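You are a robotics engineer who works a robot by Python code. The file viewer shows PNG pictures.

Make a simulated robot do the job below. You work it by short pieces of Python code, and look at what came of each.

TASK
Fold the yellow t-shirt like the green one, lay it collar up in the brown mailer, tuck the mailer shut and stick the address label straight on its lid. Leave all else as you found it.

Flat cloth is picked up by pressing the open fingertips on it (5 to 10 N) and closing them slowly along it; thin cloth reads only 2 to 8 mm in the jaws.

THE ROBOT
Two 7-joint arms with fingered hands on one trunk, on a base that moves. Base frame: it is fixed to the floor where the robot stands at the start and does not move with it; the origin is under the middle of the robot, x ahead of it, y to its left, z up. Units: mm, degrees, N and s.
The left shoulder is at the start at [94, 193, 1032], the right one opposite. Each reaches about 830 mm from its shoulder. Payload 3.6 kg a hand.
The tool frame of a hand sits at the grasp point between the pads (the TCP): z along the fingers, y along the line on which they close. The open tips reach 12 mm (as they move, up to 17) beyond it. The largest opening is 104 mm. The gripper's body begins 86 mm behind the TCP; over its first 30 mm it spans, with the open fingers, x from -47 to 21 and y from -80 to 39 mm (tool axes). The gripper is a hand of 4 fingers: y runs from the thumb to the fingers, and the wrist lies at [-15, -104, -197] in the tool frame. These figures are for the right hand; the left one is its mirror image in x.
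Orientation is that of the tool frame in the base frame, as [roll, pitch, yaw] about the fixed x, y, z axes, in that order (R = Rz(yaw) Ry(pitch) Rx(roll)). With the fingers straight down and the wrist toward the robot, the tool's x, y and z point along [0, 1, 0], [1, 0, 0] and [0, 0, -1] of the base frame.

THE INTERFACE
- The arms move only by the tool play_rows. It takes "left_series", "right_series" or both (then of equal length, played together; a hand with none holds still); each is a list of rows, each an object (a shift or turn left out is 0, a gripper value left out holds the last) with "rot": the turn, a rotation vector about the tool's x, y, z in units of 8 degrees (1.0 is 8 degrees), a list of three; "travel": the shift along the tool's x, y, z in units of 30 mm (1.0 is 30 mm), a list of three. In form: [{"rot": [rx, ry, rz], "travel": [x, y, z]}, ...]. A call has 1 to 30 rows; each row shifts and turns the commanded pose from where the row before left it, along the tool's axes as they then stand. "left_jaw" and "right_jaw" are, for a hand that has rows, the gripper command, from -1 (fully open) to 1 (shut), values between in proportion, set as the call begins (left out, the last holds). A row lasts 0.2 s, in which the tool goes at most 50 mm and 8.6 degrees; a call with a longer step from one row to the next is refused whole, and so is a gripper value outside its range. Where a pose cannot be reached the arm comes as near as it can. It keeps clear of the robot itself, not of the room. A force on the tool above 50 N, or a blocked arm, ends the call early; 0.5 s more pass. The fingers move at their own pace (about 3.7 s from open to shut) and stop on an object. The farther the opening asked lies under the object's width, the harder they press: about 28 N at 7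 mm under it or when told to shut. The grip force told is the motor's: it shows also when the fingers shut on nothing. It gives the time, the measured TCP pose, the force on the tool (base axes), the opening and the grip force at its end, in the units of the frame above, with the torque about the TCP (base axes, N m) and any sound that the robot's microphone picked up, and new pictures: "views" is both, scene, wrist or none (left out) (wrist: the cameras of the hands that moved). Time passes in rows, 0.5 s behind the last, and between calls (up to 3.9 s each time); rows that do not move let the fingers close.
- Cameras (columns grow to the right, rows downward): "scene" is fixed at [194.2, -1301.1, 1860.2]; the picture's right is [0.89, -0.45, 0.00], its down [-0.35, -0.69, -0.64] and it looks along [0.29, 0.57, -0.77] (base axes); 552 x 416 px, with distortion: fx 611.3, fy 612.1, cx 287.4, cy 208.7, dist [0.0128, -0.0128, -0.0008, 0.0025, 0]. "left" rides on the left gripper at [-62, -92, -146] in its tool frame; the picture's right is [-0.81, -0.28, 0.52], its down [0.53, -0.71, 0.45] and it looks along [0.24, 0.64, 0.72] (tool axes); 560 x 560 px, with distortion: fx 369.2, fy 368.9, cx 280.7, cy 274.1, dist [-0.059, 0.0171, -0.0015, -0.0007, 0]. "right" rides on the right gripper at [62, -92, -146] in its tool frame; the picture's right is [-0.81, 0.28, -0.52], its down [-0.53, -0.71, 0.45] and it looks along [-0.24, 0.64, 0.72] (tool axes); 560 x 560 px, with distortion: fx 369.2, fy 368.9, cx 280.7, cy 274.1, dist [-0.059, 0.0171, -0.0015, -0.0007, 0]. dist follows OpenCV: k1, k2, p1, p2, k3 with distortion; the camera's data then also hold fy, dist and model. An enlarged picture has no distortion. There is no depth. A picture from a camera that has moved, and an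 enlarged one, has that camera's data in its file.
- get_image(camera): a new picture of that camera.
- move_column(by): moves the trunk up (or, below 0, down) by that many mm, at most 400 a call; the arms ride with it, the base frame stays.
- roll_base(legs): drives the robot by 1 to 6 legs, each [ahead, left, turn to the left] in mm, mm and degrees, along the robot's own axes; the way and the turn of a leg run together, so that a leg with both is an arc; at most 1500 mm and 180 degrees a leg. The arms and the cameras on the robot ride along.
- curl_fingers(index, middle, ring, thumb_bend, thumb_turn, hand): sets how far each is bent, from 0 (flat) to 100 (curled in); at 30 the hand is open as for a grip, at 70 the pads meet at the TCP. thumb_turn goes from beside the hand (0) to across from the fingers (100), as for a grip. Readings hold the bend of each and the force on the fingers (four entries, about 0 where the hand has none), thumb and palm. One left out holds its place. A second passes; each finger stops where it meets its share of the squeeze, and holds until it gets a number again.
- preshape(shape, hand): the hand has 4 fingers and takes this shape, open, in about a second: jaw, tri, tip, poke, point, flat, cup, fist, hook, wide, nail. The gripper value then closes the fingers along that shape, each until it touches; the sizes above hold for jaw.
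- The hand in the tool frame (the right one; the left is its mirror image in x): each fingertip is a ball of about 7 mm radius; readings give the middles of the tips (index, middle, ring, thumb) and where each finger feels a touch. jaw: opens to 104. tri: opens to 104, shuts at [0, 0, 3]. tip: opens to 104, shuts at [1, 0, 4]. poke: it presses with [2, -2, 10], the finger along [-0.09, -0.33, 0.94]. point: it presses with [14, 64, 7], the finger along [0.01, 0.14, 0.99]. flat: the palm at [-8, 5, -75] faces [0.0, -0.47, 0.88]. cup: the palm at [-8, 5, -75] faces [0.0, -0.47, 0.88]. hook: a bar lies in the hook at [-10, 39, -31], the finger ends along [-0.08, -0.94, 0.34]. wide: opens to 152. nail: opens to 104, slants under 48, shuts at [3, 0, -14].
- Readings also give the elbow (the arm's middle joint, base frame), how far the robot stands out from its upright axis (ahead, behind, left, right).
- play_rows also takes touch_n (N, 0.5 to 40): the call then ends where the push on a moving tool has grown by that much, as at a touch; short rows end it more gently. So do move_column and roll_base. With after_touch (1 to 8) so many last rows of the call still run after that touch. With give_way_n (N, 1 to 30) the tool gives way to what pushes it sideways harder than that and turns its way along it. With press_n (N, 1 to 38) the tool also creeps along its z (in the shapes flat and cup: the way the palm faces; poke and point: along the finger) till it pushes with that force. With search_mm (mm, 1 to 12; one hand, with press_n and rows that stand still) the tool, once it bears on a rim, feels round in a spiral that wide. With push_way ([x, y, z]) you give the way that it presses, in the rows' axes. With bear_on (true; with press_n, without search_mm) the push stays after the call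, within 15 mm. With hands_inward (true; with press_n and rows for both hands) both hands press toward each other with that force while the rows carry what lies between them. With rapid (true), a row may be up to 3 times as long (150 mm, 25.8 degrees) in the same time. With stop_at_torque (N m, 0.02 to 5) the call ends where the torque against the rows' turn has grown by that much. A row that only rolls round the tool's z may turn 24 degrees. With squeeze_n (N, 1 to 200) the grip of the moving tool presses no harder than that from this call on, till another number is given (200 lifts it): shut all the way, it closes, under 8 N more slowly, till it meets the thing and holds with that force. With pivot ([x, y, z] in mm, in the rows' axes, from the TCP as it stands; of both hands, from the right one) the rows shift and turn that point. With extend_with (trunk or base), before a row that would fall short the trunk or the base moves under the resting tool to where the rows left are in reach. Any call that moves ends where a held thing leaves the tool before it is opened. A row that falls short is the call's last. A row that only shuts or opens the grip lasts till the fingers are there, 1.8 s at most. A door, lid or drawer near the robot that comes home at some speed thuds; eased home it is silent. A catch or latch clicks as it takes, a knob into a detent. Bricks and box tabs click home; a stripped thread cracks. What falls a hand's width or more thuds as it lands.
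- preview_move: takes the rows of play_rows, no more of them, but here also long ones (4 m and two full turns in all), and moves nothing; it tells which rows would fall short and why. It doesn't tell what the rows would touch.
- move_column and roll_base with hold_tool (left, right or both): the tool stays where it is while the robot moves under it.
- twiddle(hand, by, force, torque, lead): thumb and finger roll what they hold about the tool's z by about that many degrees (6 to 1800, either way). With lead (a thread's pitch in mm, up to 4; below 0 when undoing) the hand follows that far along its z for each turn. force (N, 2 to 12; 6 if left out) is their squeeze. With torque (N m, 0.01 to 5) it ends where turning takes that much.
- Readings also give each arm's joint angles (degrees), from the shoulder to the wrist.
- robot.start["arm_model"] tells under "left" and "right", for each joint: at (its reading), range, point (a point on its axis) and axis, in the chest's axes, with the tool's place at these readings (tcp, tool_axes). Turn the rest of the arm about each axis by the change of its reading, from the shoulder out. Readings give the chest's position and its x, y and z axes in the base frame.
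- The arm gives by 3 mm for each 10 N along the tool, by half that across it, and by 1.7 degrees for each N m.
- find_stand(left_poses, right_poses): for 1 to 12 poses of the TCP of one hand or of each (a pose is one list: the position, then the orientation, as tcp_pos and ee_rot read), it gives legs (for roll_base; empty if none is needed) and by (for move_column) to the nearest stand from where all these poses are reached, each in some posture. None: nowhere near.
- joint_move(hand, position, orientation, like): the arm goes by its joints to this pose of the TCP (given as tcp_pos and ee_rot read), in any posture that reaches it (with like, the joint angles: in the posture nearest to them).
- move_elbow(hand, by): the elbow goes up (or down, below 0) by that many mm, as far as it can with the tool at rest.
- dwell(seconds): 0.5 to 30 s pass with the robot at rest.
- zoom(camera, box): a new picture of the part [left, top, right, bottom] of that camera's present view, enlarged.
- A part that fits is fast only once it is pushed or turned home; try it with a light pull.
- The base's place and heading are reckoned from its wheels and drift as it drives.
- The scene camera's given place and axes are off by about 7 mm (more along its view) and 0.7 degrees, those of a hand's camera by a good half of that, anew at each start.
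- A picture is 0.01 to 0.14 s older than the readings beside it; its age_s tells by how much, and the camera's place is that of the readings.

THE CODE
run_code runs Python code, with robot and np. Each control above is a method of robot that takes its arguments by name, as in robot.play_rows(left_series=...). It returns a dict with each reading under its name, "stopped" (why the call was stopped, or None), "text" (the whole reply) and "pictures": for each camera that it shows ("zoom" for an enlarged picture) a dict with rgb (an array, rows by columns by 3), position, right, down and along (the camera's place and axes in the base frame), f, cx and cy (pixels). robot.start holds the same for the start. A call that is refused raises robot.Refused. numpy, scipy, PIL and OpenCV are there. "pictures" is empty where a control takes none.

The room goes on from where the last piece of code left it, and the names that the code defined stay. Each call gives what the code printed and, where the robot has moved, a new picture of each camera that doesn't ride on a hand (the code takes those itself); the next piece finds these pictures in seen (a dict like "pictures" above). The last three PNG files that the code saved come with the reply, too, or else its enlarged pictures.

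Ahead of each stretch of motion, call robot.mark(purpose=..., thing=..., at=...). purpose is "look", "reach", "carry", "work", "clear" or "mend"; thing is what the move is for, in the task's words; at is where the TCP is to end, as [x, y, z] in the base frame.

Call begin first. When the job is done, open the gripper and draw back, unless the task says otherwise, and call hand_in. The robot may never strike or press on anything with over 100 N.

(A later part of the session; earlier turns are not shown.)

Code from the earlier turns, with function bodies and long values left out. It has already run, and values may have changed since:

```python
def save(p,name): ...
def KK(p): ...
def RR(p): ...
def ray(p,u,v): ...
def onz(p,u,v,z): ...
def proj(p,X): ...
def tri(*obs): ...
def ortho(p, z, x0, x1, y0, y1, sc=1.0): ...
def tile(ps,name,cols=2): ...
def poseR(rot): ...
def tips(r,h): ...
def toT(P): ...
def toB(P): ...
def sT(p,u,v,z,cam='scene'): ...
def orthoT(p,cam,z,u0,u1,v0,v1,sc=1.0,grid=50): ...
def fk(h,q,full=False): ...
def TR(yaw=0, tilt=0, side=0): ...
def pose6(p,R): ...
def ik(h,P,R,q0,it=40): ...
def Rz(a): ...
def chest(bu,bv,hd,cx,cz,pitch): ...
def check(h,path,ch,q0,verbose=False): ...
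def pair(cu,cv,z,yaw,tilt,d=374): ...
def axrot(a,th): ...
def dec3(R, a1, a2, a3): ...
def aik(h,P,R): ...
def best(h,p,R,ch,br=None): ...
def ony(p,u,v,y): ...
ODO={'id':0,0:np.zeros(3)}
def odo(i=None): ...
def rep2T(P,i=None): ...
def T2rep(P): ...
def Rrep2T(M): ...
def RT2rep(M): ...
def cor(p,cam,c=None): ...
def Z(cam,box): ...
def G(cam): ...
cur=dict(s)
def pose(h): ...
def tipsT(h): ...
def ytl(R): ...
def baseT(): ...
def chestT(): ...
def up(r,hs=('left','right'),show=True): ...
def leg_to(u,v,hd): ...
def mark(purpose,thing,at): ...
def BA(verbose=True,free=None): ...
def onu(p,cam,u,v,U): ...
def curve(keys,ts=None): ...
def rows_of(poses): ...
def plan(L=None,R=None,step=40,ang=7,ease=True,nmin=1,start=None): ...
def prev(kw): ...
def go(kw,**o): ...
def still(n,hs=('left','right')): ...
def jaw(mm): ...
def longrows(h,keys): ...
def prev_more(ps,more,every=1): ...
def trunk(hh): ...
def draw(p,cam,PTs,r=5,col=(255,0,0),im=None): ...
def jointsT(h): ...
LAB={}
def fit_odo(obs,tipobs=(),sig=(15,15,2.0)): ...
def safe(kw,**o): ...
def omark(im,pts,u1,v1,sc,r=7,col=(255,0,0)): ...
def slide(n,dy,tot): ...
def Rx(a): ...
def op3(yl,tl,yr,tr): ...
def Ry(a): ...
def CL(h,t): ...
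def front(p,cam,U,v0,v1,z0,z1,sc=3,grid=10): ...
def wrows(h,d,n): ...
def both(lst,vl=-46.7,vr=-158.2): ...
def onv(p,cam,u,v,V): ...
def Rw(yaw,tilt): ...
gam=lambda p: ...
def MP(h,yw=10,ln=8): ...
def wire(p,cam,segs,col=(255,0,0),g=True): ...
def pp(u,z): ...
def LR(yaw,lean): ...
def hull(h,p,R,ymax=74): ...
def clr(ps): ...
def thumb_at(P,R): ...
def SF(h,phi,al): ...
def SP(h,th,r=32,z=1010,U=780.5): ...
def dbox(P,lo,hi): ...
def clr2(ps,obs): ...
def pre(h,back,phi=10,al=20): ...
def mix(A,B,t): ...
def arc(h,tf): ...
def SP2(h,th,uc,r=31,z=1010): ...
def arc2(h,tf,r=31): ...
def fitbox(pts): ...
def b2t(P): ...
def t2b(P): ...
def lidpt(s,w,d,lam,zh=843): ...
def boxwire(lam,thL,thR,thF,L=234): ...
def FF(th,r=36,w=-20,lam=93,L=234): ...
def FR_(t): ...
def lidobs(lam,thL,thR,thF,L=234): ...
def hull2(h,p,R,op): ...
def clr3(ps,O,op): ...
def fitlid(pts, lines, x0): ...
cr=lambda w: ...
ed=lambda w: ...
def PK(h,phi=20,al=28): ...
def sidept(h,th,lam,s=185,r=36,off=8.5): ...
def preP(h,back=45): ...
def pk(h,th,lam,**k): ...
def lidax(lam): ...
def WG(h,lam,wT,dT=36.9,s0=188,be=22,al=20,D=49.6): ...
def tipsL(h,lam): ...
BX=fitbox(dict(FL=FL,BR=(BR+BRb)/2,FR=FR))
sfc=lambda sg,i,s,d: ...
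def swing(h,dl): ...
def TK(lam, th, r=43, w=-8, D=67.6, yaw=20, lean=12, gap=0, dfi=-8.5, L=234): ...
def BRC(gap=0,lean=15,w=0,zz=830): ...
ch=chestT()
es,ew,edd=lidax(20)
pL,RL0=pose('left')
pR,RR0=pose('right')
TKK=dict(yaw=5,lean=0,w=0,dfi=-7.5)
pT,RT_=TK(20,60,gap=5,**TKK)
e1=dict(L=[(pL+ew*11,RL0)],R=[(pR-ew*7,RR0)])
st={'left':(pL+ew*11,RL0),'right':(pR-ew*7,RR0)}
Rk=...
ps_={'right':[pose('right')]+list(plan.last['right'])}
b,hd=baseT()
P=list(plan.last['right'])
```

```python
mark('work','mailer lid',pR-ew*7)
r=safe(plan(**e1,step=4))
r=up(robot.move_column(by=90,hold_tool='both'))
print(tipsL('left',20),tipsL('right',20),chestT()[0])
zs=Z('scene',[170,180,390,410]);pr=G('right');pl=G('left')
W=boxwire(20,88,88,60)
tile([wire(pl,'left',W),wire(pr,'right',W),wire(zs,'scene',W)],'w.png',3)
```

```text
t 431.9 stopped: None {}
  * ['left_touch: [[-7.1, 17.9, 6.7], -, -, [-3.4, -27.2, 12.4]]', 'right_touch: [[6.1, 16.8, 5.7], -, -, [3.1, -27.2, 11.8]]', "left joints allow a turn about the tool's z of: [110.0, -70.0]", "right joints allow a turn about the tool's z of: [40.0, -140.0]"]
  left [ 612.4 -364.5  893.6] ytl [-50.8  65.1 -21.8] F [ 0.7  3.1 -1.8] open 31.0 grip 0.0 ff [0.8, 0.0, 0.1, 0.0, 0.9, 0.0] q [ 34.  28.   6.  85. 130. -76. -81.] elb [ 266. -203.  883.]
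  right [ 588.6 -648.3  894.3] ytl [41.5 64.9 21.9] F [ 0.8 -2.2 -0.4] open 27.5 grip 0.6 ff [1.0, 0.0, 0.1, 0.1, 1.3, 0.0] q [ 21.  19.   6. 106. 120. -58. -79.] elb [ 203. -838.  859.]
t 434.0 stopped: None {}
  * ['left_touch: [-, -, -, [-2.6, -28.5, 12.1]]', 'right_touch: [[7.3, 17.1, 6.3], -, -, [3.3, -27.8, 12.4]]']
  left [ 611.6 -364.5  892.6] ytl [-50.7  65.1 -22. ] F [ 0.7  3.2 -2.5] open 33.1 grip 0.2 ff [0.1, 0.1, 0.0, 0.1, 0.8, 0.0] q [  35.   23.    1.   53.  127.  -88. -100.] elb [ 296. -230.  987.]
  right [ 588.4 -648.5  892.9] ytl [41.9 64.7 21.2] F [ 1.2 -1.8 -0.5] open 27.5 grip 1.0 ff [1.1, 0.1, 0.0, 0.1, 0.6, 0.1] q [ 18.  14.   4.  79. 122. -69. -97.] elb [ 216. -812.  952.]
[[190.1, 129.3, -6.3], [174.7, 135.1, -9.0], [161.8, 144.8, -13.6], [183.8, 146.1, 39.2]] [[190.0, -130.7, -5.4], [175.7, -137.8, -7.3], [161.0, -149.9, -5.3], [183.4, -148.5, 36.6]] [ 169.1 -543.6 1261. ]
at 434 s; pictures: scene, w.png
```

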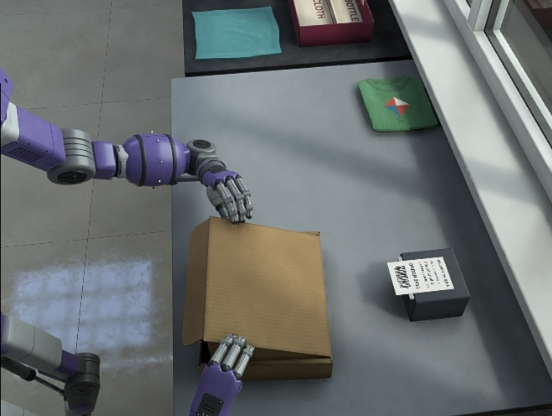

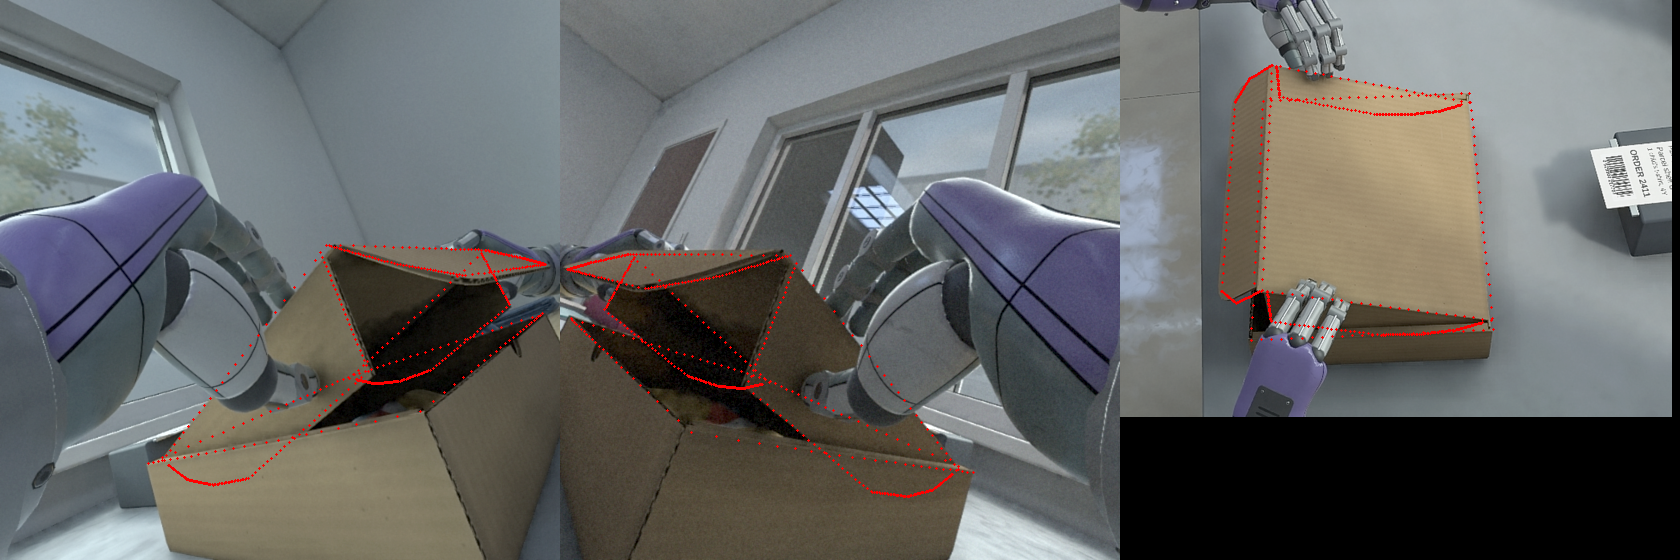

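```python
pR,RR0=pose('right');ch=chestT()
TKK=dict(yaw=5,lean=0,w=0,dfi=-7.5)
pT,RT_=TK(19.7,60,gap=6,**TKK)
Rk=[(pR-ew*42+[0,0,12],RR0),(b2t([-155,-140,962]),mix(RR0,RT_,.35)),(b2t([-190,-50,976]),mix(RR0,RT_,.75)),(pT+[0,0,30],RT_),(pT,RT_)]
kw=plan(R=Rk,step=26,ang=7)
print(clr3(plan.last,lidobs(20,88,88,60),{'right':45}))
rr=prev_more(plan.last,{'right':[TK(19,80,**TKK),TK(18,106,**TKK),TK(11,104,**TKK)]})
mark('reach','mailer front flap',pT)
k1={k:v[:2] for k,v in kw.items()}
r=safe(kw,right_jaw=jaw(52))
print(tipsL('left',20),tipsL('right',20))
zs=Z('scene',[170,180,390,410]);pr=G('right');pl=G('left')
W=boxwire(20,88,88,60)
tile([wire(pl,'left',W),wire(pr,'right',W),wire(zs,'scene',W)],'w.png',3)
```

```text
{'right': [3, 5, 23, 33, 39, 30, 24, 24, 26, 28, 29, 29, 29, 28, 31, 22, 6, -4]}
preview 20 rows: every row is in reach
right fingertips at the last pose, as now bent (base frame): [[407.0, -663.0, 880.0], [401.0, -679.0, 880.0], [389.0, -693.0, 879.0], [371.0, -658.0, 852.0]]
t 438.4 stopped: None {}
  * ['right_touch: [[6.1, 29.1, 10.1], -, -, -]', "right joints allow a turn about the tool's z of: [30.0, -280.0]"]
  right [ 549.6 -498.2  917.8] ytl [ 0.6 15.4 -0. ] F [ 0.4  0.3 -0.2] open 50.8 grip 0.1 ff [0.2, 0.0, 0.0, 0.0, 0.0, 0.0] q [ 27.   3. -52. 120. -32. -88.  44.] elb [ 252. -727.  948.]
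[[190.9, 127.9, -5.8], [174.8, 135.1, -10.5], [161.4, 145.1, -13.3], [183.8, 146.1, 37.8]] [[213.6, 12.1, -7.4], [211.0, -4.7, -7.4], [211.3, -21.7, -12.1], [268.4, 0.7, 30.2]]
at 438 s; pictures: scene, w.png
```

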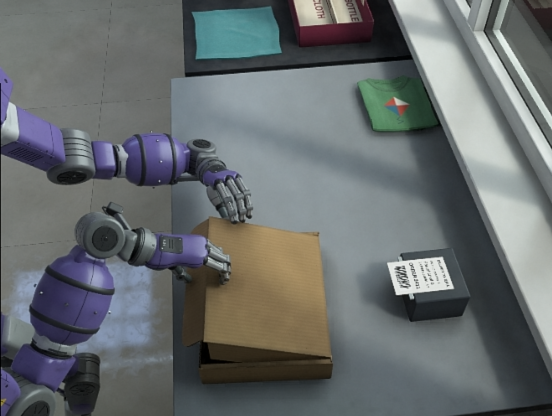

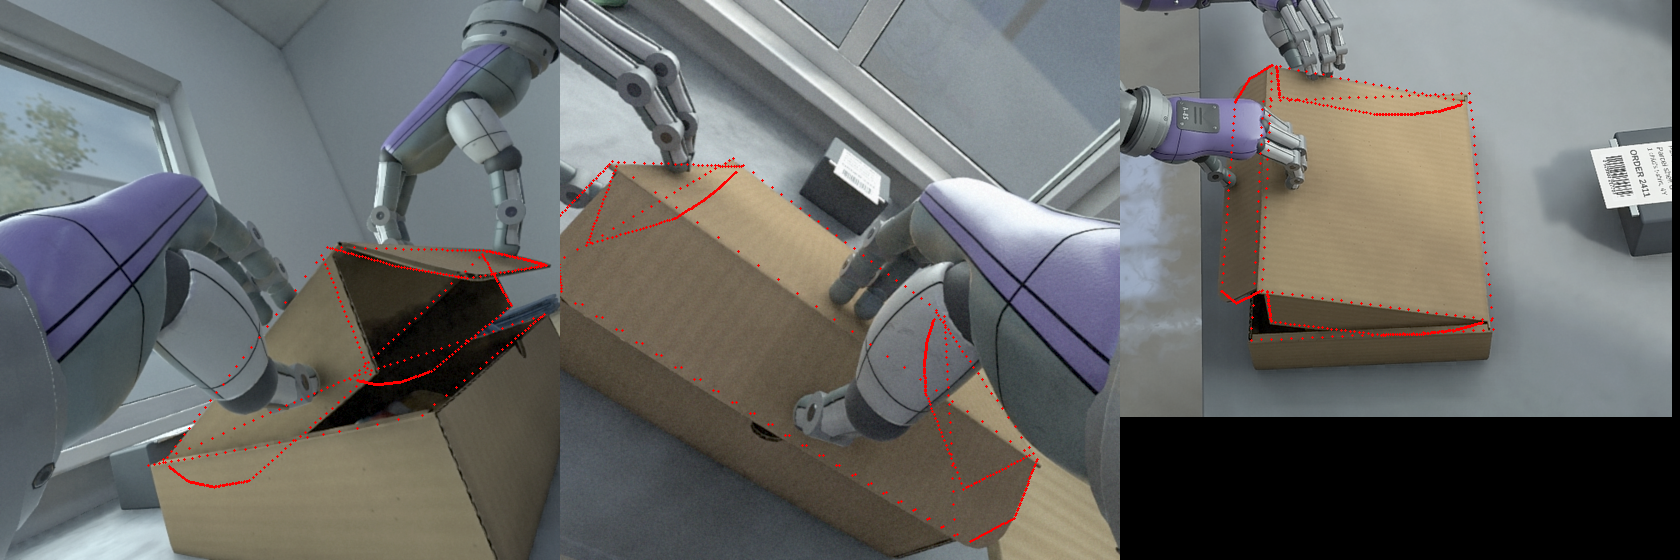

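```python
def BRC(gap=0,lean=22,w=0,zz=829):
    R=Rz(BX[2])@LR(-87,lean)
    return b2t([1+9+3+gap+(843-zz)*np.tan(np.radians(lean)),w,zz]),R
pB,RB=BRC(gap=3);pL,RL0=pose('left')
Lk=[(pL+ew*42+[0,0,10],RL0),(b2t([-75,185,925]),mix(RL0,RB,.4)),(b2t([15,90,905]),mix(RL0,RB,.85)),(b2t([30,12,872]),RB),(pB+Rz(BX[2])@[5,0,8],RB),(pB,RB)]
kw=plan(L=Lk,step=28,ang=7)
print(clr3(plan.last,lidobs(20,88,88,60),{'left':100}))
mark('reach','mailer',pB)
k1={k:v[:3] for k,v in kw.items()};k2={k:v[3:] for k,v in kw.items()}
rr=prev(kw)
assert 'every row' in robot.preview_move(**kw)['text']
r=go(k1)
r=go(k2,left_jaw=-1)
print(t2b(tipsT('left')).round(1),tipsL('right',20))
zs=Z('scene',[170,180,390,410]);pr=G('right');pl=G('left')
W=boxwire(20,88,88,60)
tile([wire(pl,'left',W),wire(pr,'right',W),wire(zs,'scene',W)],'w.png',3)
```

```text
{'left': [2, 14, 36, 44, 50, 59, 69, 77, 78, 74, 63, 50, 40, 38, 38, 36, 30, 20, 8, -1]}
preview 19 rows: left hand would fall short: row 17, 18 (row 17: the arm is stretched; short by 9.0 mm and 0.0 degrees; the last pose is in reach with the trunk moved by -100.0 mm; with extend_with the robot looks for a place from which the rows are in reach)
left fingertips at the last pose, as now bent (base frame): [[587.0, -776.0, 822.0], [602.0, -782.0, 829.0], [615.0, -787.0, 838.0], [609.0, -733.0, 825.0]]
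Traceback (most recent call last):
  File "code171", line 11, in <module>
    assert 'every row' in robot.preview_move(**kw)['text']
           ^^^^^^^^^^^^^^^^^^^^^^^^^^^^^^^^^^^^^^^^^^^^^^^
AssertionError
at 438 s; pictures: scene
```

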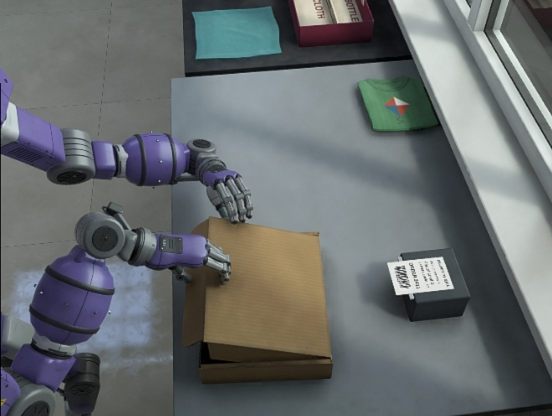

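```python
pB,RB=BRC(gap=3,lean=28,w=4)
Lk=[(pL+ew*42+[0,0,10],RL0),(b2t([-75,185,925]),mix(RL0,RB,.4)),(b2t([5,90,905]),mix(RL0,RB,.85)),(b2t([16,16,868]),RB),(pB+Rz(BX[2])@[0,0,10],RB),(pB,RB)]
kw=plan(L=Lk,step=28,ang=7)
print(clr3(plan.last,lidobs(20,88,88,60),{'left':100}))
rr=prev(kw)
assert 'every row' in robot.preview_move(**kw)['text']
mark('reach','mailer',pB)
k1={k:v[:3] for k,v in kw.items()};k2={k:v[3:] for k,v in kw.items()}
r=go(k1)
r=go(k2,left_jaw=-1)
print(t2b(tipsT('left')).round(1),tipsL('right',20))
zs=Z('scene',[170,180,390,410]);pr=G('right');pl=G('left')
W=boxwire(20,88,88,60)
tile([wire(pl,'left',W),wire(pr,'right',W),wire(zs,'scene',W)],'w.png',3)
```

```text
{'left': [2, 14, 36, 44, 49, 58, 68, 76, 78, 75, 65, 52, 41, 37, 34, 29, 20, 11, 4, -2]}
preview 19 rows: every row is in reach
left fingertips at the last pose, as now bent (base frame): [[591.0, -773.0, 822.0], [605.0, -779.0, 830.0], [617.0, -783.0, 841.0], [613.0, -730.0, 825.0]]
t 439.5 stopped: None {}
  * ['right_touch: [-, [-6.2, 33.5, 11.8], -, -]', "left joints allow a turn about the tool's z of: [20.0, -80.0]"]
  left [ 618.5 -323.3  905.8] ytl [-51.3  64.8 -21.1] F [ 0.4  2.4 -2.5] open 33.9 grip 0.0 ff [0.0, 0.1, 0.0, 0.0, 0.0, 0.0] q [ 39.  26.   2.  47. 128. -93. -99.] elb [ 312. -212. 1003.]
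t 443.2 stopped: None {}
  * ["left joints allow a turn about the tool's z of: [0.0, -60.0]"]
  left [ 802.3 -518.2  828.1] ytl [-92.1   1.4  27.8] F [-0.5  0.7 -0.4] open 97.1 grip 0.1 ff [0.0, 0.1, 0.0, 0.1, 0.0, 0.0] q [  74.    2.  -37.   27.   74.  -51. -107.] elb [ 457. -355. 1094.]
[[ 22.3 -54.3 823.5]
 [ 36.9 -54.1 831. ]
 [ 49.1 -54.2 842.5]
 [ 21.5  63.1 825.2]] [[214.2, 11.3, -7.6], [211.1, -4.8, -6.9], [211.4, -21.8, -11.7], [268.5, 0.6, 30.6]]
at 444 s; pictures: scene, w.png
```

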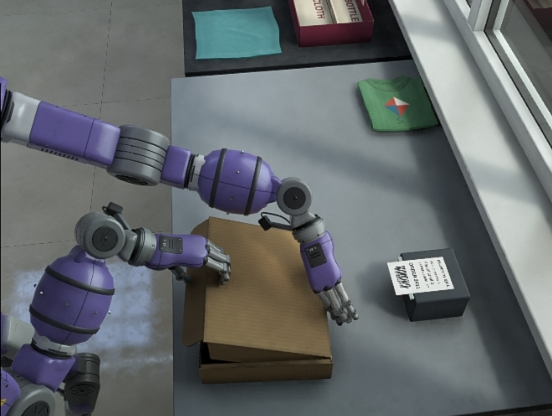

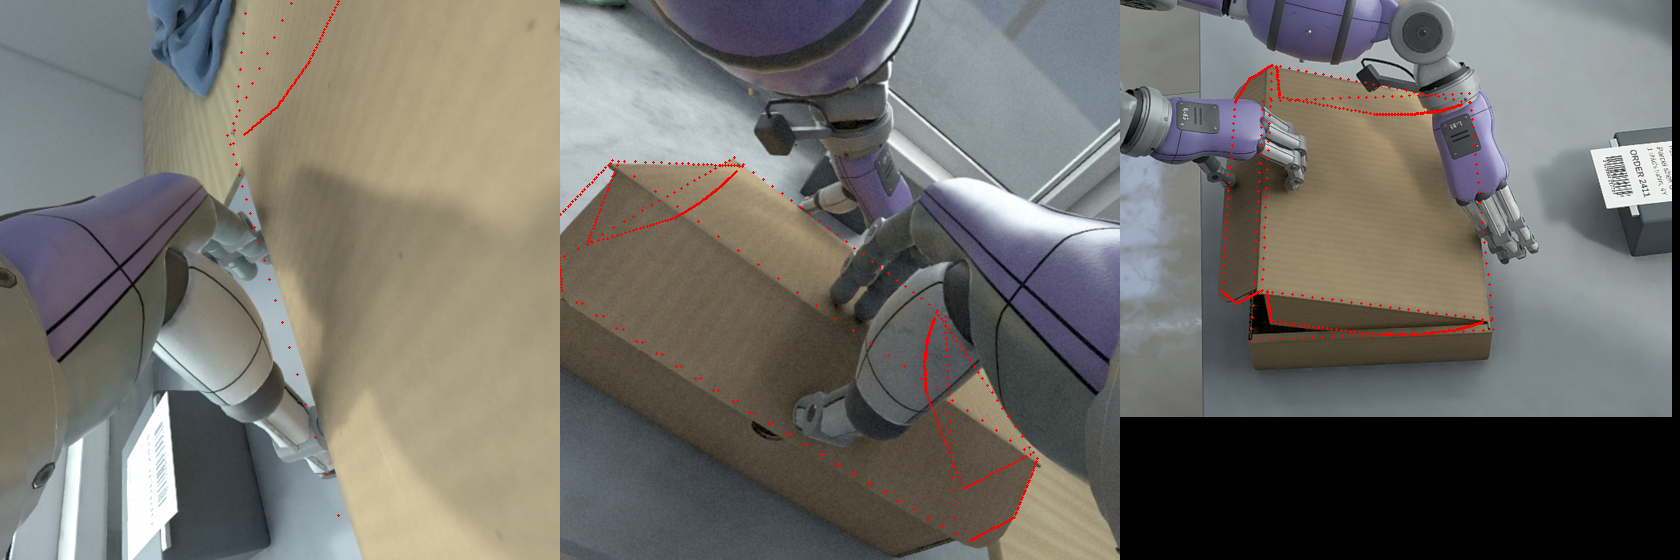

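```python
mark('work','mailer front flap',TK(18,106,**TKK)[0])
kw=plan(R=[TK(19.5,62,**TKK),TK(19,80,**TKK),TK(18.5,96,**TKK),TK(18,110,**TKK)],step=7,ang=4)
r=safe(kw,touch_n=16)
up(r,['left'])
print(t2b(tipsT('left')).round(1),tipsL('right',18))
zs=Z('scene',[170,180,390,410]);pr=G('right');pl=G('left')
W=boxwire(18,88,88,102)
z5=Z('scene',[180,320,260,390])
tile([gam(z5),wire(pr,'right',W),wire(zs,'scene',W)],'w.png',3)
```

```text
t 447.1 stopped: None {}
  * ['left_touch: [[-14.3, 49.4, -23.2], -, -, [-8.9, -52.9, -23.1]]', 'right_touch: [-, -, -, [-0.6, -30.9, 5.9]]', "right joints allow a turn about the tool's z of: [20.0, -210.0]"]
  right [ 575.6 -500.9  891.8] ytl [ 0.1 31.6 -0.1] F [-4.2 -0.1  1.1] open 53.1 grip 0.0 ff [0.0, 0.0, 0.0, 0.1, 4.9, 0.0] q [ 24.   8. -56. 112. -49. -70.  60.] elb [ 234. -756.  945.]
t 447.1 stopped: None {}
  * ['left_touch: [[-14.3, 49.4, -23.2], -, -, [-8.9, -52.9, -23.1]]', 'right_touch: [-, -, -, [-0.6, -30.9, 5.9]]', "right joints allow a turn about the tool's z of: [20.0, -210.0]"]
  left [ 802.6 -518.8  829.3] ytl [-92.1   1.4  27.8] F [3.1 0.3 0. ] open 95.7 grip 0.0 ff [1.5, 0.1, 0.0, 0.0, 1.7, 0.1] q [  74.    2.  -36.   27.   74.  -51. -107.] elb [ 457. -356. 1095.]
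[[ 21.8 -55.4 825.3]
 [ 37.3 -54.7 832.2]
 [ 49.5 -54.8 843.7]
 [ 21.9  62.5 826.4]] [[186.2, 10.4, -6.4], [183.0, -5.6, -6.0], [184.4, -22.8, -10.2], [230.0, 0.1, 45.7]]
at 449 s; pictures: scene, w.png
```

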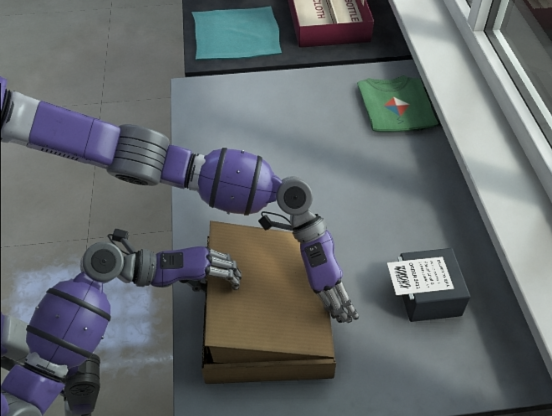

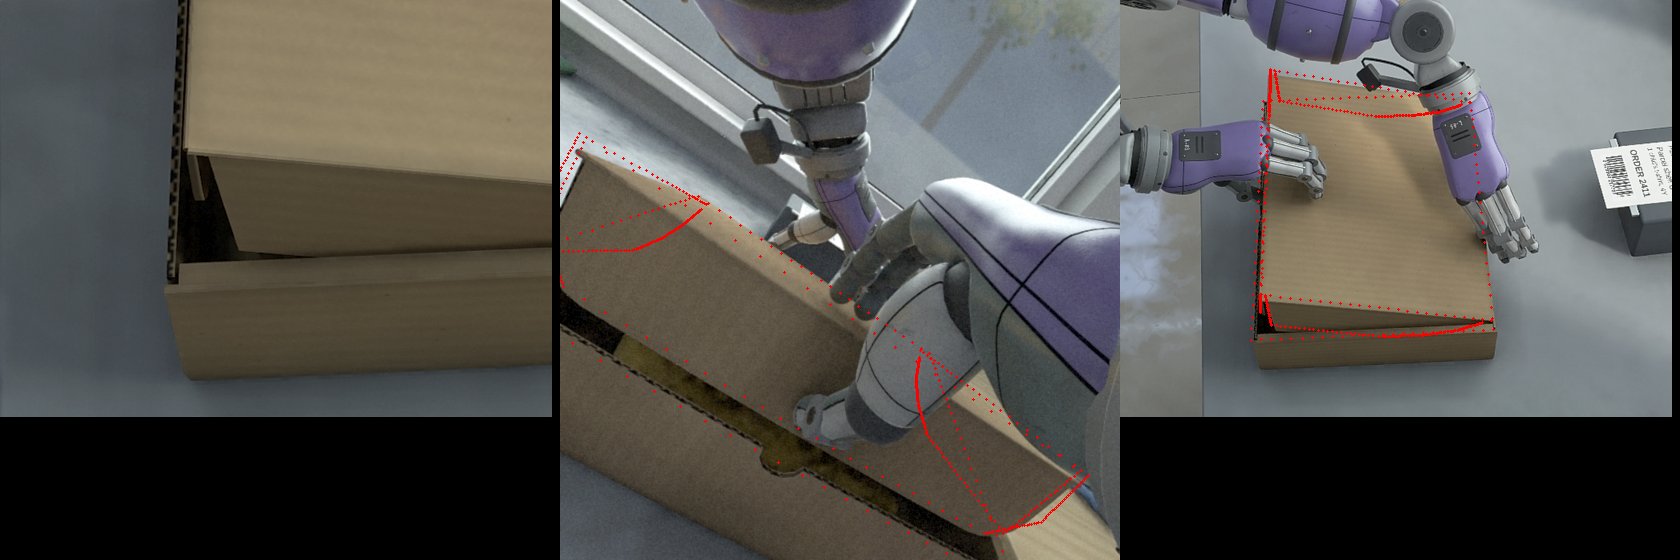

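```python
z3=Z('scene',[280,330,360,395]);z2=Z('scene',[190,205,270,270]);zr=Z('right',[150,380,310,520]);zq=Z('right',[360,440,540,560])
tile([gam(z3),gam(z2),gam(zr),gam(zq)],'z.png',2)
```

```text
at 451 s; pictures: z.png
```

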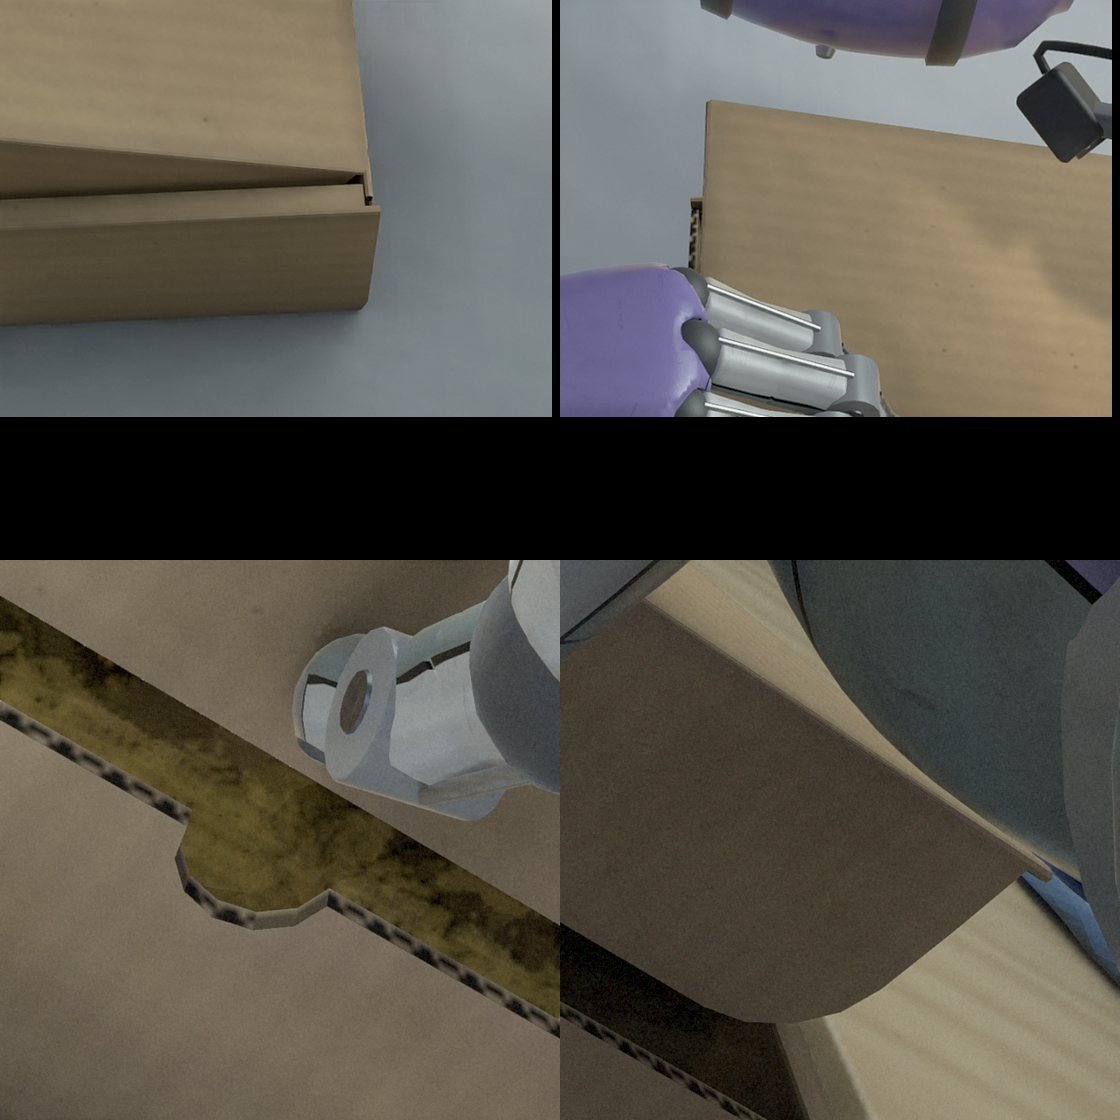

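```python
FL=sT(z2,131,199,845);BR=sT(z3,380,211,845);BRb=sT(z3,366,308,780);FR=sT(z5,166,290,845);print(FL,BR,BRb,FR)
BX=fitbox(dict(FL=FL,BR=(BR+BRb)/2,FR=FR))
co=lambda w:(lambda x:lidpt(235,w,-1.5,x[0]))
x=fitlid([(z2,'scene',147,100,co(139)),(z5,'scene',184,150,co(-139)),(zq,'right',490,314,co(-139))],[(zr,'right',0,37,ed(130),ed(-130)),(zr,'right',559,362,ed(130),ed(-130)),(zq,'right',0,360,ed(130),ed(-130)),(pr,'right',10,296,ed(130),ed(-130))],[16.5,102])
print('tip',t2b(ed(0)(x)),'wall in',t2b(sT(zr,190,252,841,'right')),t2b(sT(zr,332,329,841,'right')),'wall out',t2b(sT(zr,185,265,841,'right')))
print(tipsL('right',x[0]),t2b(tipsT('right')))
W=boxwire(x[0],88,88,x[1])
tile([wire(z5,'scene',W),wire(pr,'right',W)],'w.png',2)
```

```text
[ 555.4 -354.3  845. ] [ 771.7 -670.9  845. ] [ 771.8 -669.6  780. ] [ 532.1 -651.5  845. ]
box [ 781.4 -521.6   -4.4] res [ 0.3 -0.8 -0.8  0.5  0.6  0.3]
[ 15.9 106.1] [ 1.  -0.6  1.4  1.9  2.1  1.4  0.3  0.1  0.4 -0.8]
tip [-224.8   -0.   850.2] wall in [-231.5   10.1  841. ] [-231.  -13.  841.] wall out [-233.9   10.3  841. ]
[[188.6, 12.4, -12.3], [185.4, -3.7, -11.8], [186.8, -20.8, -16.0], [234.2, 2.3, 38.2]] [[-177.9   12.4  906.6]
 [-175.    -3.7  905.3]
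 [-175.2  -20.8  909.7]
 [-235.7    2.3  870.6]]
at 451 s; pictures: w.png
```

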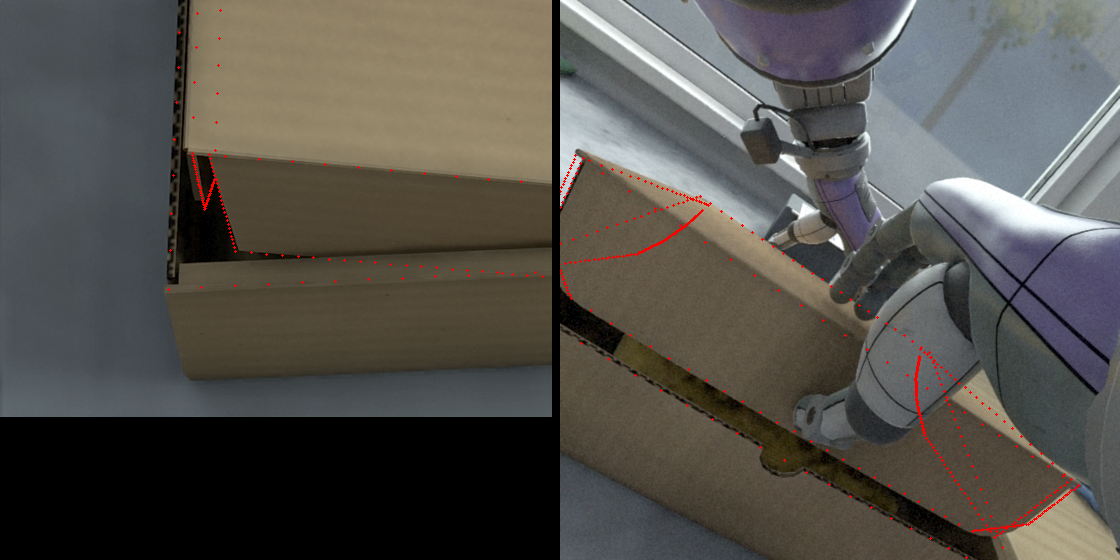

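```python
p,R=pose('right')
kw=plan(R=[(p+[0,0,-19],R)],step=4,ang=4)
r=safe(kw,touch_n=9)
print(t2b(tipsT('right')))
pr=G('right');z5=Z('scene',[180,320,260,390])
tile([gam(z5),gam(pr)],'w.png',2)
```

```text
t 455.3 stopped: None {}
  * ['left_touch: [[-13.7, 46.3, -22.4], -, -, [-9.0, -56.0, -22.2]]', 'right_touch: [-, [-8.1, 32.0, 13.0], -, [-0.1, -30.7, 6.1]]', "right joints allow a turn about the tool's z of: [20.0, -200.0]"]
  right [ 575.2 -500.7  872.7] ytl [ 0.3 31.7 -0.2] F [-4.   0.3  0.7] open 52.5 grip 0.0 ff [0.3, 1.2, 0.0, 0.0, 4.4, 0.0] q [ 24.   9. -57. 108. -50. -68.  64.] elb [ 234. -761.  946.]
[[-178.4   12.6  887.5]
 [-175.4   -3.4  886.3]
 [-175.6  -20.6  890.7]
 [-235.6    2.9  851.5]]
at 456 s; pictures: scene, w.png
```

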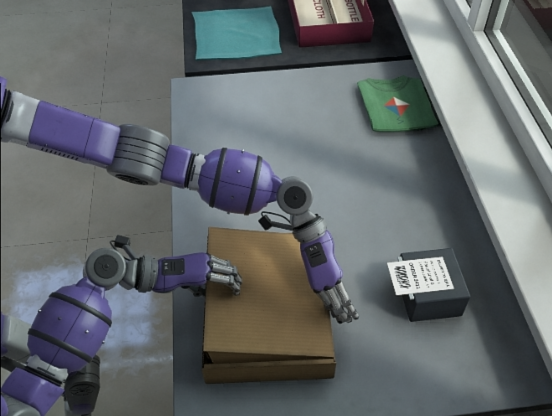

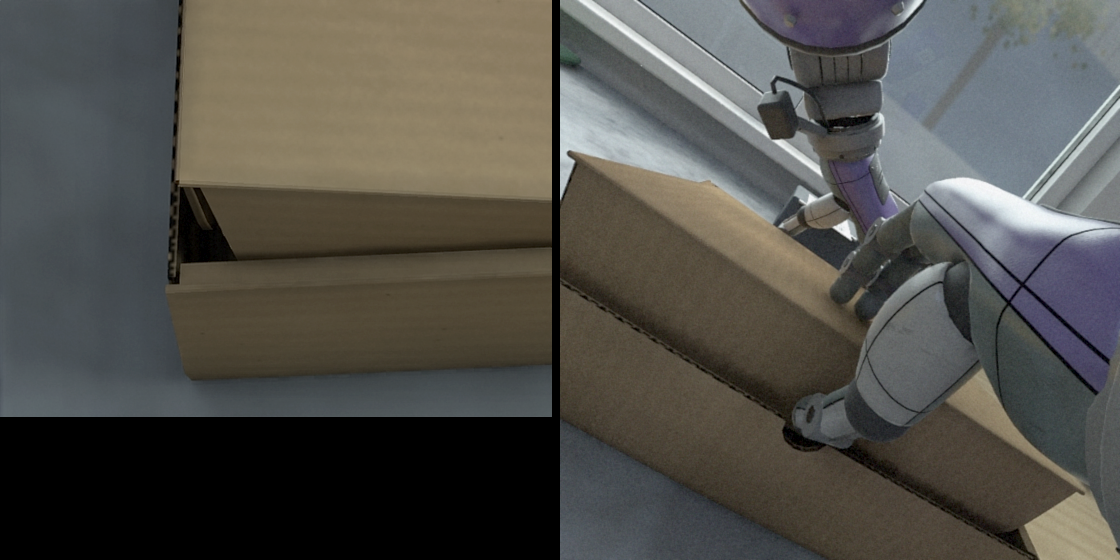

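```python
def byth(x,zz,tl,w=2.9):
    R=TR(0.3,tl);return (b2t([x,w,zz])-R@[0,-33.8,2.5],R)
mark('work','mailer lid',byth(-258,826,22)[0])
kw=plan(R=[byth(-247,850.5,30.5),byth(-254,843,26.5),byth(-258,832,23),byth(-259,824,22)],step=4.5,ang=3)
r=safe(kw,touch_n=11)
print(t2b(tipsT('right')))
pr=G('right');z5=Z('scene',[180,320,260,390])
tile([gam(z5),gam(pr)],'w.png',2)
```

```text
t 459.4 stopped: None {}
  * ['left_touch: [-, -, -, [-10.8, -54.7, -23.8]]', 'right_touch: [-, [-11.3, 31.3, 12.2], -, -]', "right joints allow a turn about the tool's z of: [20.0, -190.0]"]
  right [ 555.9 -498.6  841.2] ytl [ 0.2 22.3  0.2] F [-0.4 -0.4  5.6] open 51.3 grip 0.0 ff [0.0, 6.3, 0.0, 0.0, 0.0, 0.1] q [ 23.   8. -55. 108. -42. -70.  60.] elb [ 226. -754.  944.]
[[-195.    14.5  850.3]
 [-193.    -2.7  849.4]
 [-192.4  -19.8  853.9]
 [-256.     2.   826. ]]
at 460 s; pictures: scene, w.png
```

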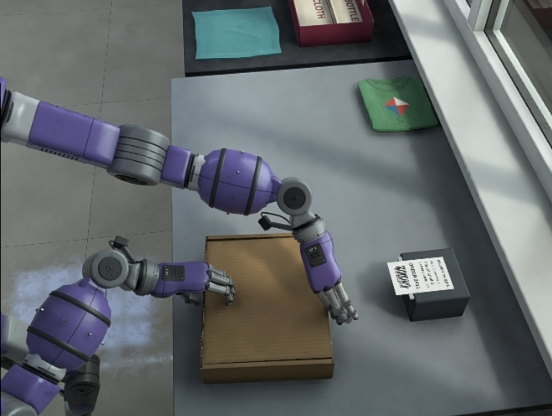

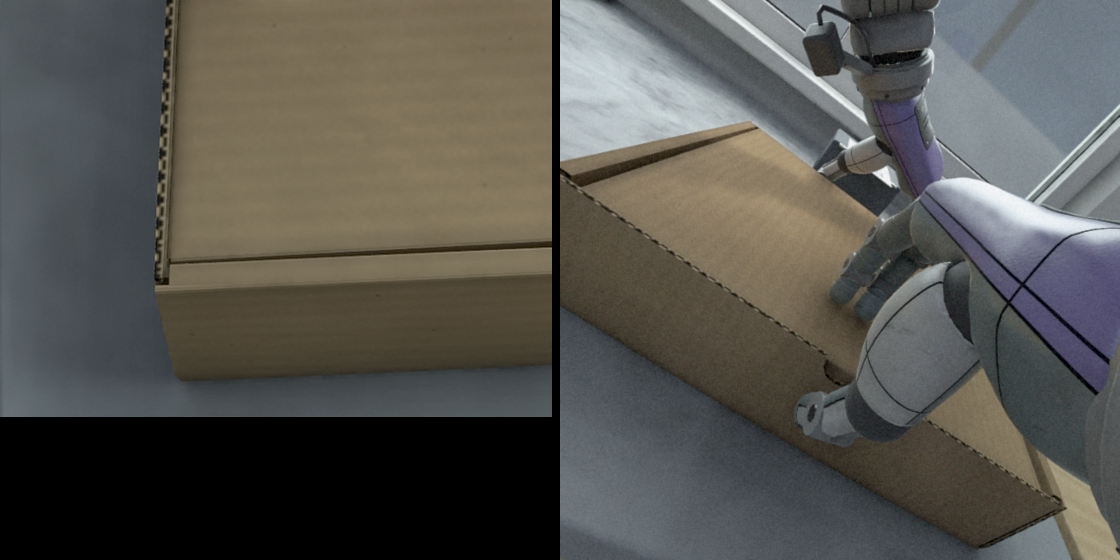

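```python
c0,C0=chestT();b,hd=baseT();print(c0,b,LAB)
def chb(bu,bv): return (c0+[bu-b[0],bv-b[1],0],C0)
LP=[([880,-512,880],TR(0,45)),([927,-512,855],TR(0,45)),([975,-512,942],TR(0,35)),([640,-510,930],TR(-4,45)),([622,-510,865],TR(-4,45)),([590,-510,870],TR(-4,45))]
RP_=[([700,-525,857],LR(85,5)),([615,-520,857],LR(85,5)),([700,-700,950],LR(60,5))]
for bu,bv in ((230,-542),(257,-542),(230,-600),(257,-600),(280,-600),(257,-640)):
    print(bu,bv,[round(float(best('left',p,R,chb(bu,bv),-1)[0])) for p,R in LP],[round(float(best('right',p,R,chb(bu,bv),-1)[0])) for p,R in RP_])
print(cur['stands out'],cur['trunk travel left (down, up)'])
```

```text
[ 168.5 -543.7 1261.4] [ 147.1 -542.3] {'nearL': array([ 910.8, -474. ,  852.7]), 'nearR': array([ 910.5, -550.3,  852.7]), 'farL': array([1024.4, -474.7,  853.7]), 'farR': array([1024.3, -550.5,  853.6])}
230 -542 [40, 30, 32, 19, 30, 26] [52, 37, 34]
257 -542 [43, 35, 37, 17, 28, 25] [50, 31, 28]
230 -600 [49, 39, 41, 15, 26, 23] [43, 42, 33]
257 -600 [52, 44, 45, 12, 24, 21] [45, 37, 27]
280 -600 [54, 47, 49, 10, 22, 20] [47, 32, 22]
257 -640 [57, 49, 51, 11, 23, 19] [39, 41, 27]
[690.0, 260.0, 260.0, 280.0] [-479.0, 57.0]
at 460 s; pictures: none, as the robot has not moved
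```

```python
pL,RL0=pose('left');pR,RR0=pose('right');RLb=TR(0,45);RRw=LR(55,8)
Lk=[(pL+[0,0,42],RL0),([792,-510,905],mix(RL0,RLb,.25)),([782,-510,918],mix(RL0,RLb,.65)),([775,-512,915],RLb)]
Rk=[(pR+[-2,-6,42],RR0),([570,-580,910],mix(RR0,RRw,.25)),([595,-650,925],mix(RR0,RRw,.65)),([610,-700,930],RRw)]
kw=plan(L=Lk,R=Rk,step=30,ang=8)
print(clr(plan.last),clr3(plan.last,lidobs(0,90,90,90),{'left':100,'right':52}))
mark('clear','mailer',[610,-700,930])
r=safe(kw)
pl=G('left');pr=G('right');zs=Z('scene',[185,220,355,395])
tile([gam(pl),gam(pr),gam(zs)],'w.png',3)
```

```text
(843, 42) {'left': [-4, 4, 13, 25, 30, 32, 34, 36, 36, 36, 35, 33, 31, 29, 27, 25, 23, 21, 20], 'right': [-1, 10, 17, 26, 32, 37, 42, 46, 51, 55, 57, 59, 64, 69, 75, 75, 75, 75, 75]}
t 466.3 stopped: None {}
  * ["left joints allow a turn about the tool's z of: [280.0, -190.0]", "right joints allow a turn about the tool's z of: [150.0, -180.0]"]
  left [ 775.3 -512.1  913.9] ytl [ 0.3 44.9 -0.1] F [-0.6  0.5 -0.6] open 102.9 grip 0.0 ff [0.0, 0.0, 0.1, 0.0, 0.0, 0.0] q [  80.   21. -102.   83.  154.   68.  -68.] elb [ 448. -263. 1106.]
  right [ 610.8 -700.4  926.8] ytl [55.5  4.7 -6.4] F [ 0.4  0.  -0.2] open 51.3 grip 0.1 ff [0.0, 0.0, 0.1, 0.0, 0.0, 0.0] q [ 52.  55. -46. 113.  64. -53. -13.] elb [ 314. -980. 1103.]
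at 466 s; pictures: scene, w.png
```

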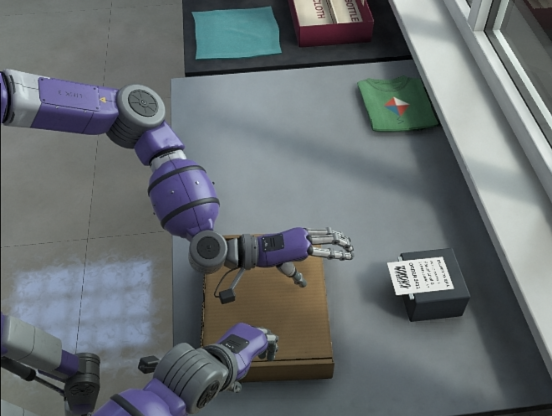

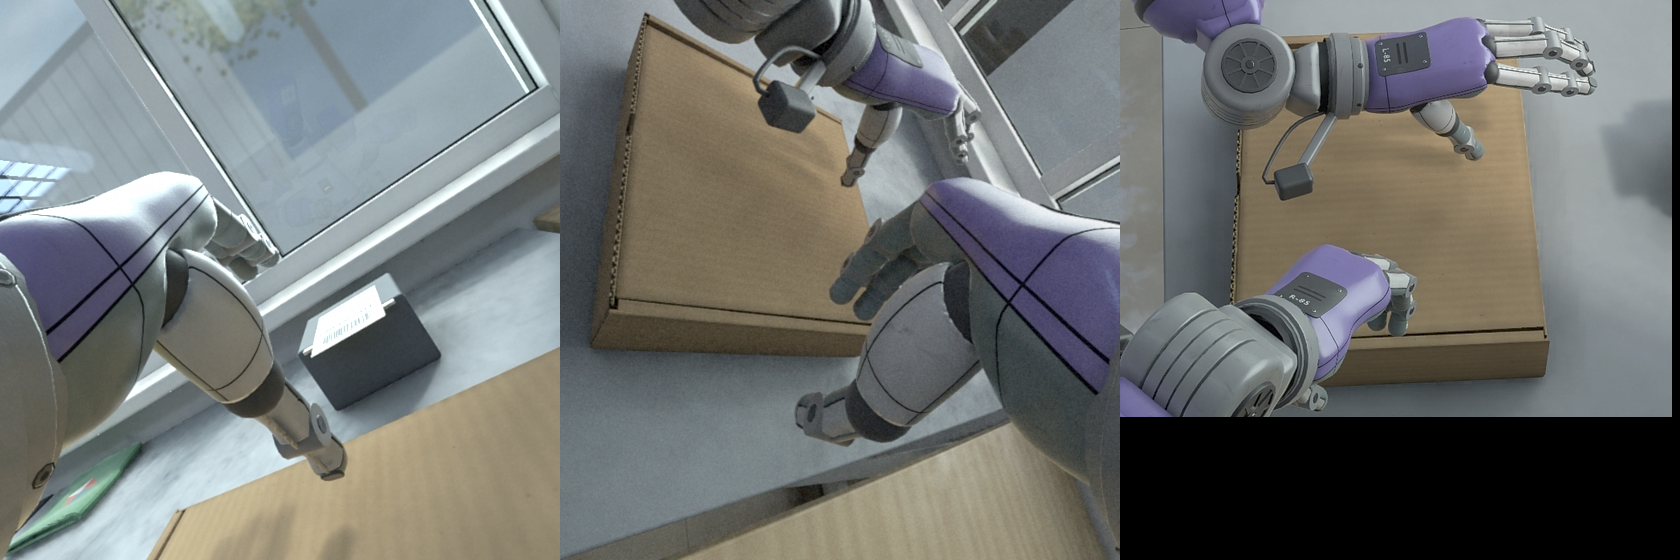

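```python
mark('reach','address label',[858,-512,915])
r=up(robot.roll_base(legs=[leg_to(230,-542,0.2)]))
n=max(k for k in ODO if k!='id')+1;ODO[n]=ODO[ODO['id']].copy();ODO['id']=n
pl=G('left');pr=G('right');zl=Z('left',[270,270,470,470]);zs=Z('scene',[370,235,480,330])
LW=[(LAB[a],LAB[b_]) for a,b_ in(('nearL','nearR'),('nearR','farR'),('farR','farL'),('farL','nearL'))]
tile([wire(zl,'left',LW),gam(pr),wire(zs,'scene',LW,g=False)],'w.png',3)
print(baseT())
```

```text
t 468.0 stopped: None {}
  left [ 857.  -513.9  914.4] ytl [-0.1 44.9 -0.1] F [-0.6  0.8 -0.1] open 102.9 grip 0.1 ff [0.0, 0.1, 0.1, 0.0, 0.0, 0.0] q [  80.   21. -102.   83.  154.   68.  -68.] elb [ 532. -263. 1106.]
  right [ 691.3 -701.6  927.5] ytl [55.2  4.7 -6.5] F [ 0.7  0.  -0.1] open 51.3 grip 0.0 ff [0.2, 0.1, 0.0, 0.0, 0.0, 0.0] q [ 52.  55. -45. 113.  64. -53. -13.] elb [ 394. -981. 1103.]
(array([ 223.4, -543.9]), np.float64(0.055948910898486304))
at 468 s; pictures: scene, w.png
```

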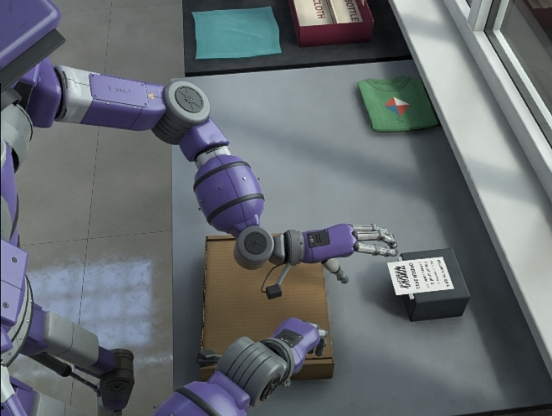

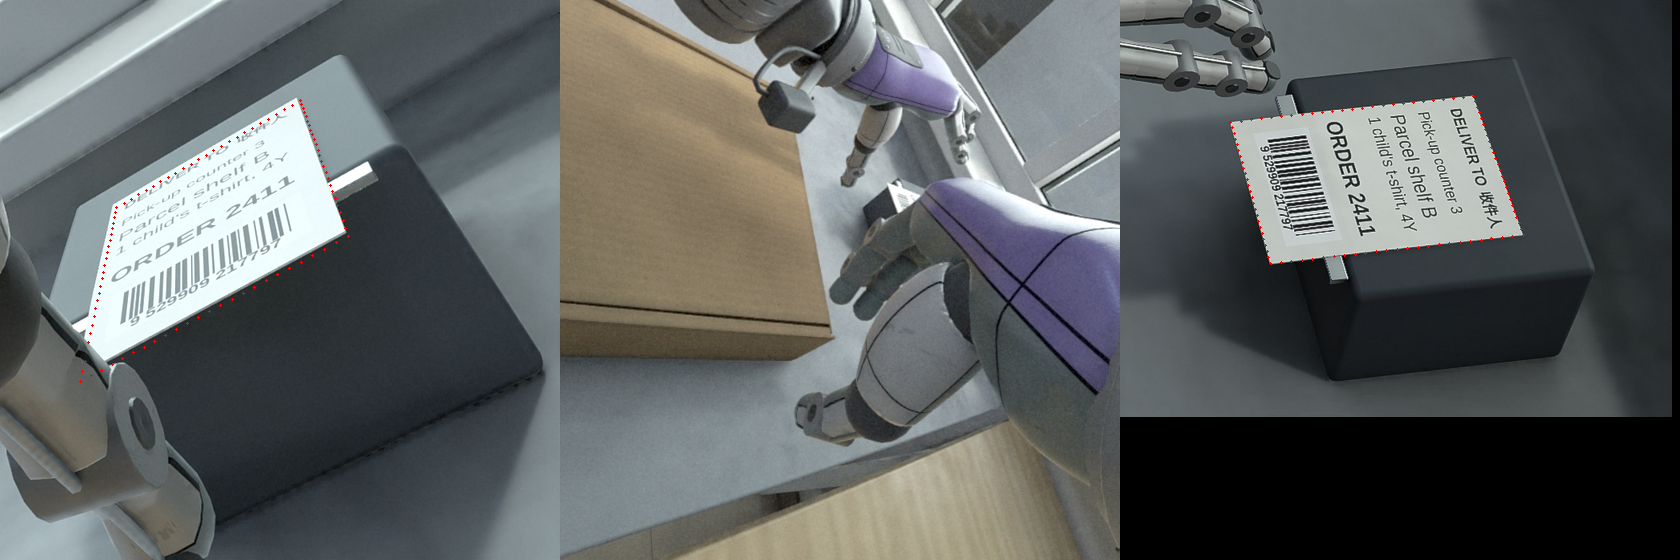

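```python
for k,a,b_ in [('nearR',(346,232),(151,263)),('farR',(298,99),(402,235)),('farL',(113,206),(353,97)),('barRfrontTop',(378,173),(211,279)),('barRbackTop',(370,162),(228,277))]:
    X,e=tri((cor(zl,'left'),*a),(cor(zs,'scene'),*b_));print(k,toT(X).round(1),np.round(e,1))
Lk=[([895,-513,868],TR(0,45)),([927,-513,855],TR(0,45))]
kw=plan(L=Lk,step=12)
rr=prev_more(plan.last,{'left':[([923,-513,861],TR(0,45)),([945,-513,900],TR(0,40)),([975,-513,945],TR(0,35)),([850,-513,975],TR(0,40)),([700,-513,950],TR(-4,45)),([622,-510,868],TR(-4,45)),([590,-510,870],TR(-4,45))]})
```

```text
nearR [ 910.7 -550.4  853.7] [0.1 0.1]
farR [1023.8 -550.5  854.2] [0.3 0.3]
farL [1023.9 -474.8  854.4] [0.9 0.9]
barRfrontTop [ 934.5 -562.4  853.4] [0.6 0.6]
barRbackTop [ 942.1 -562.2  853.8] [0.2 0.2]
preview 16 rows: every row is in reach
left fingertips at the last pose, as now bent (base frame): [[441.0, -700.0, 908.0], [449.0, -685.0, 909.0], [453.0, -670.0, 912.0], [366.0, -663.0, 826.0]]
at 468 s; pictures: scene
```

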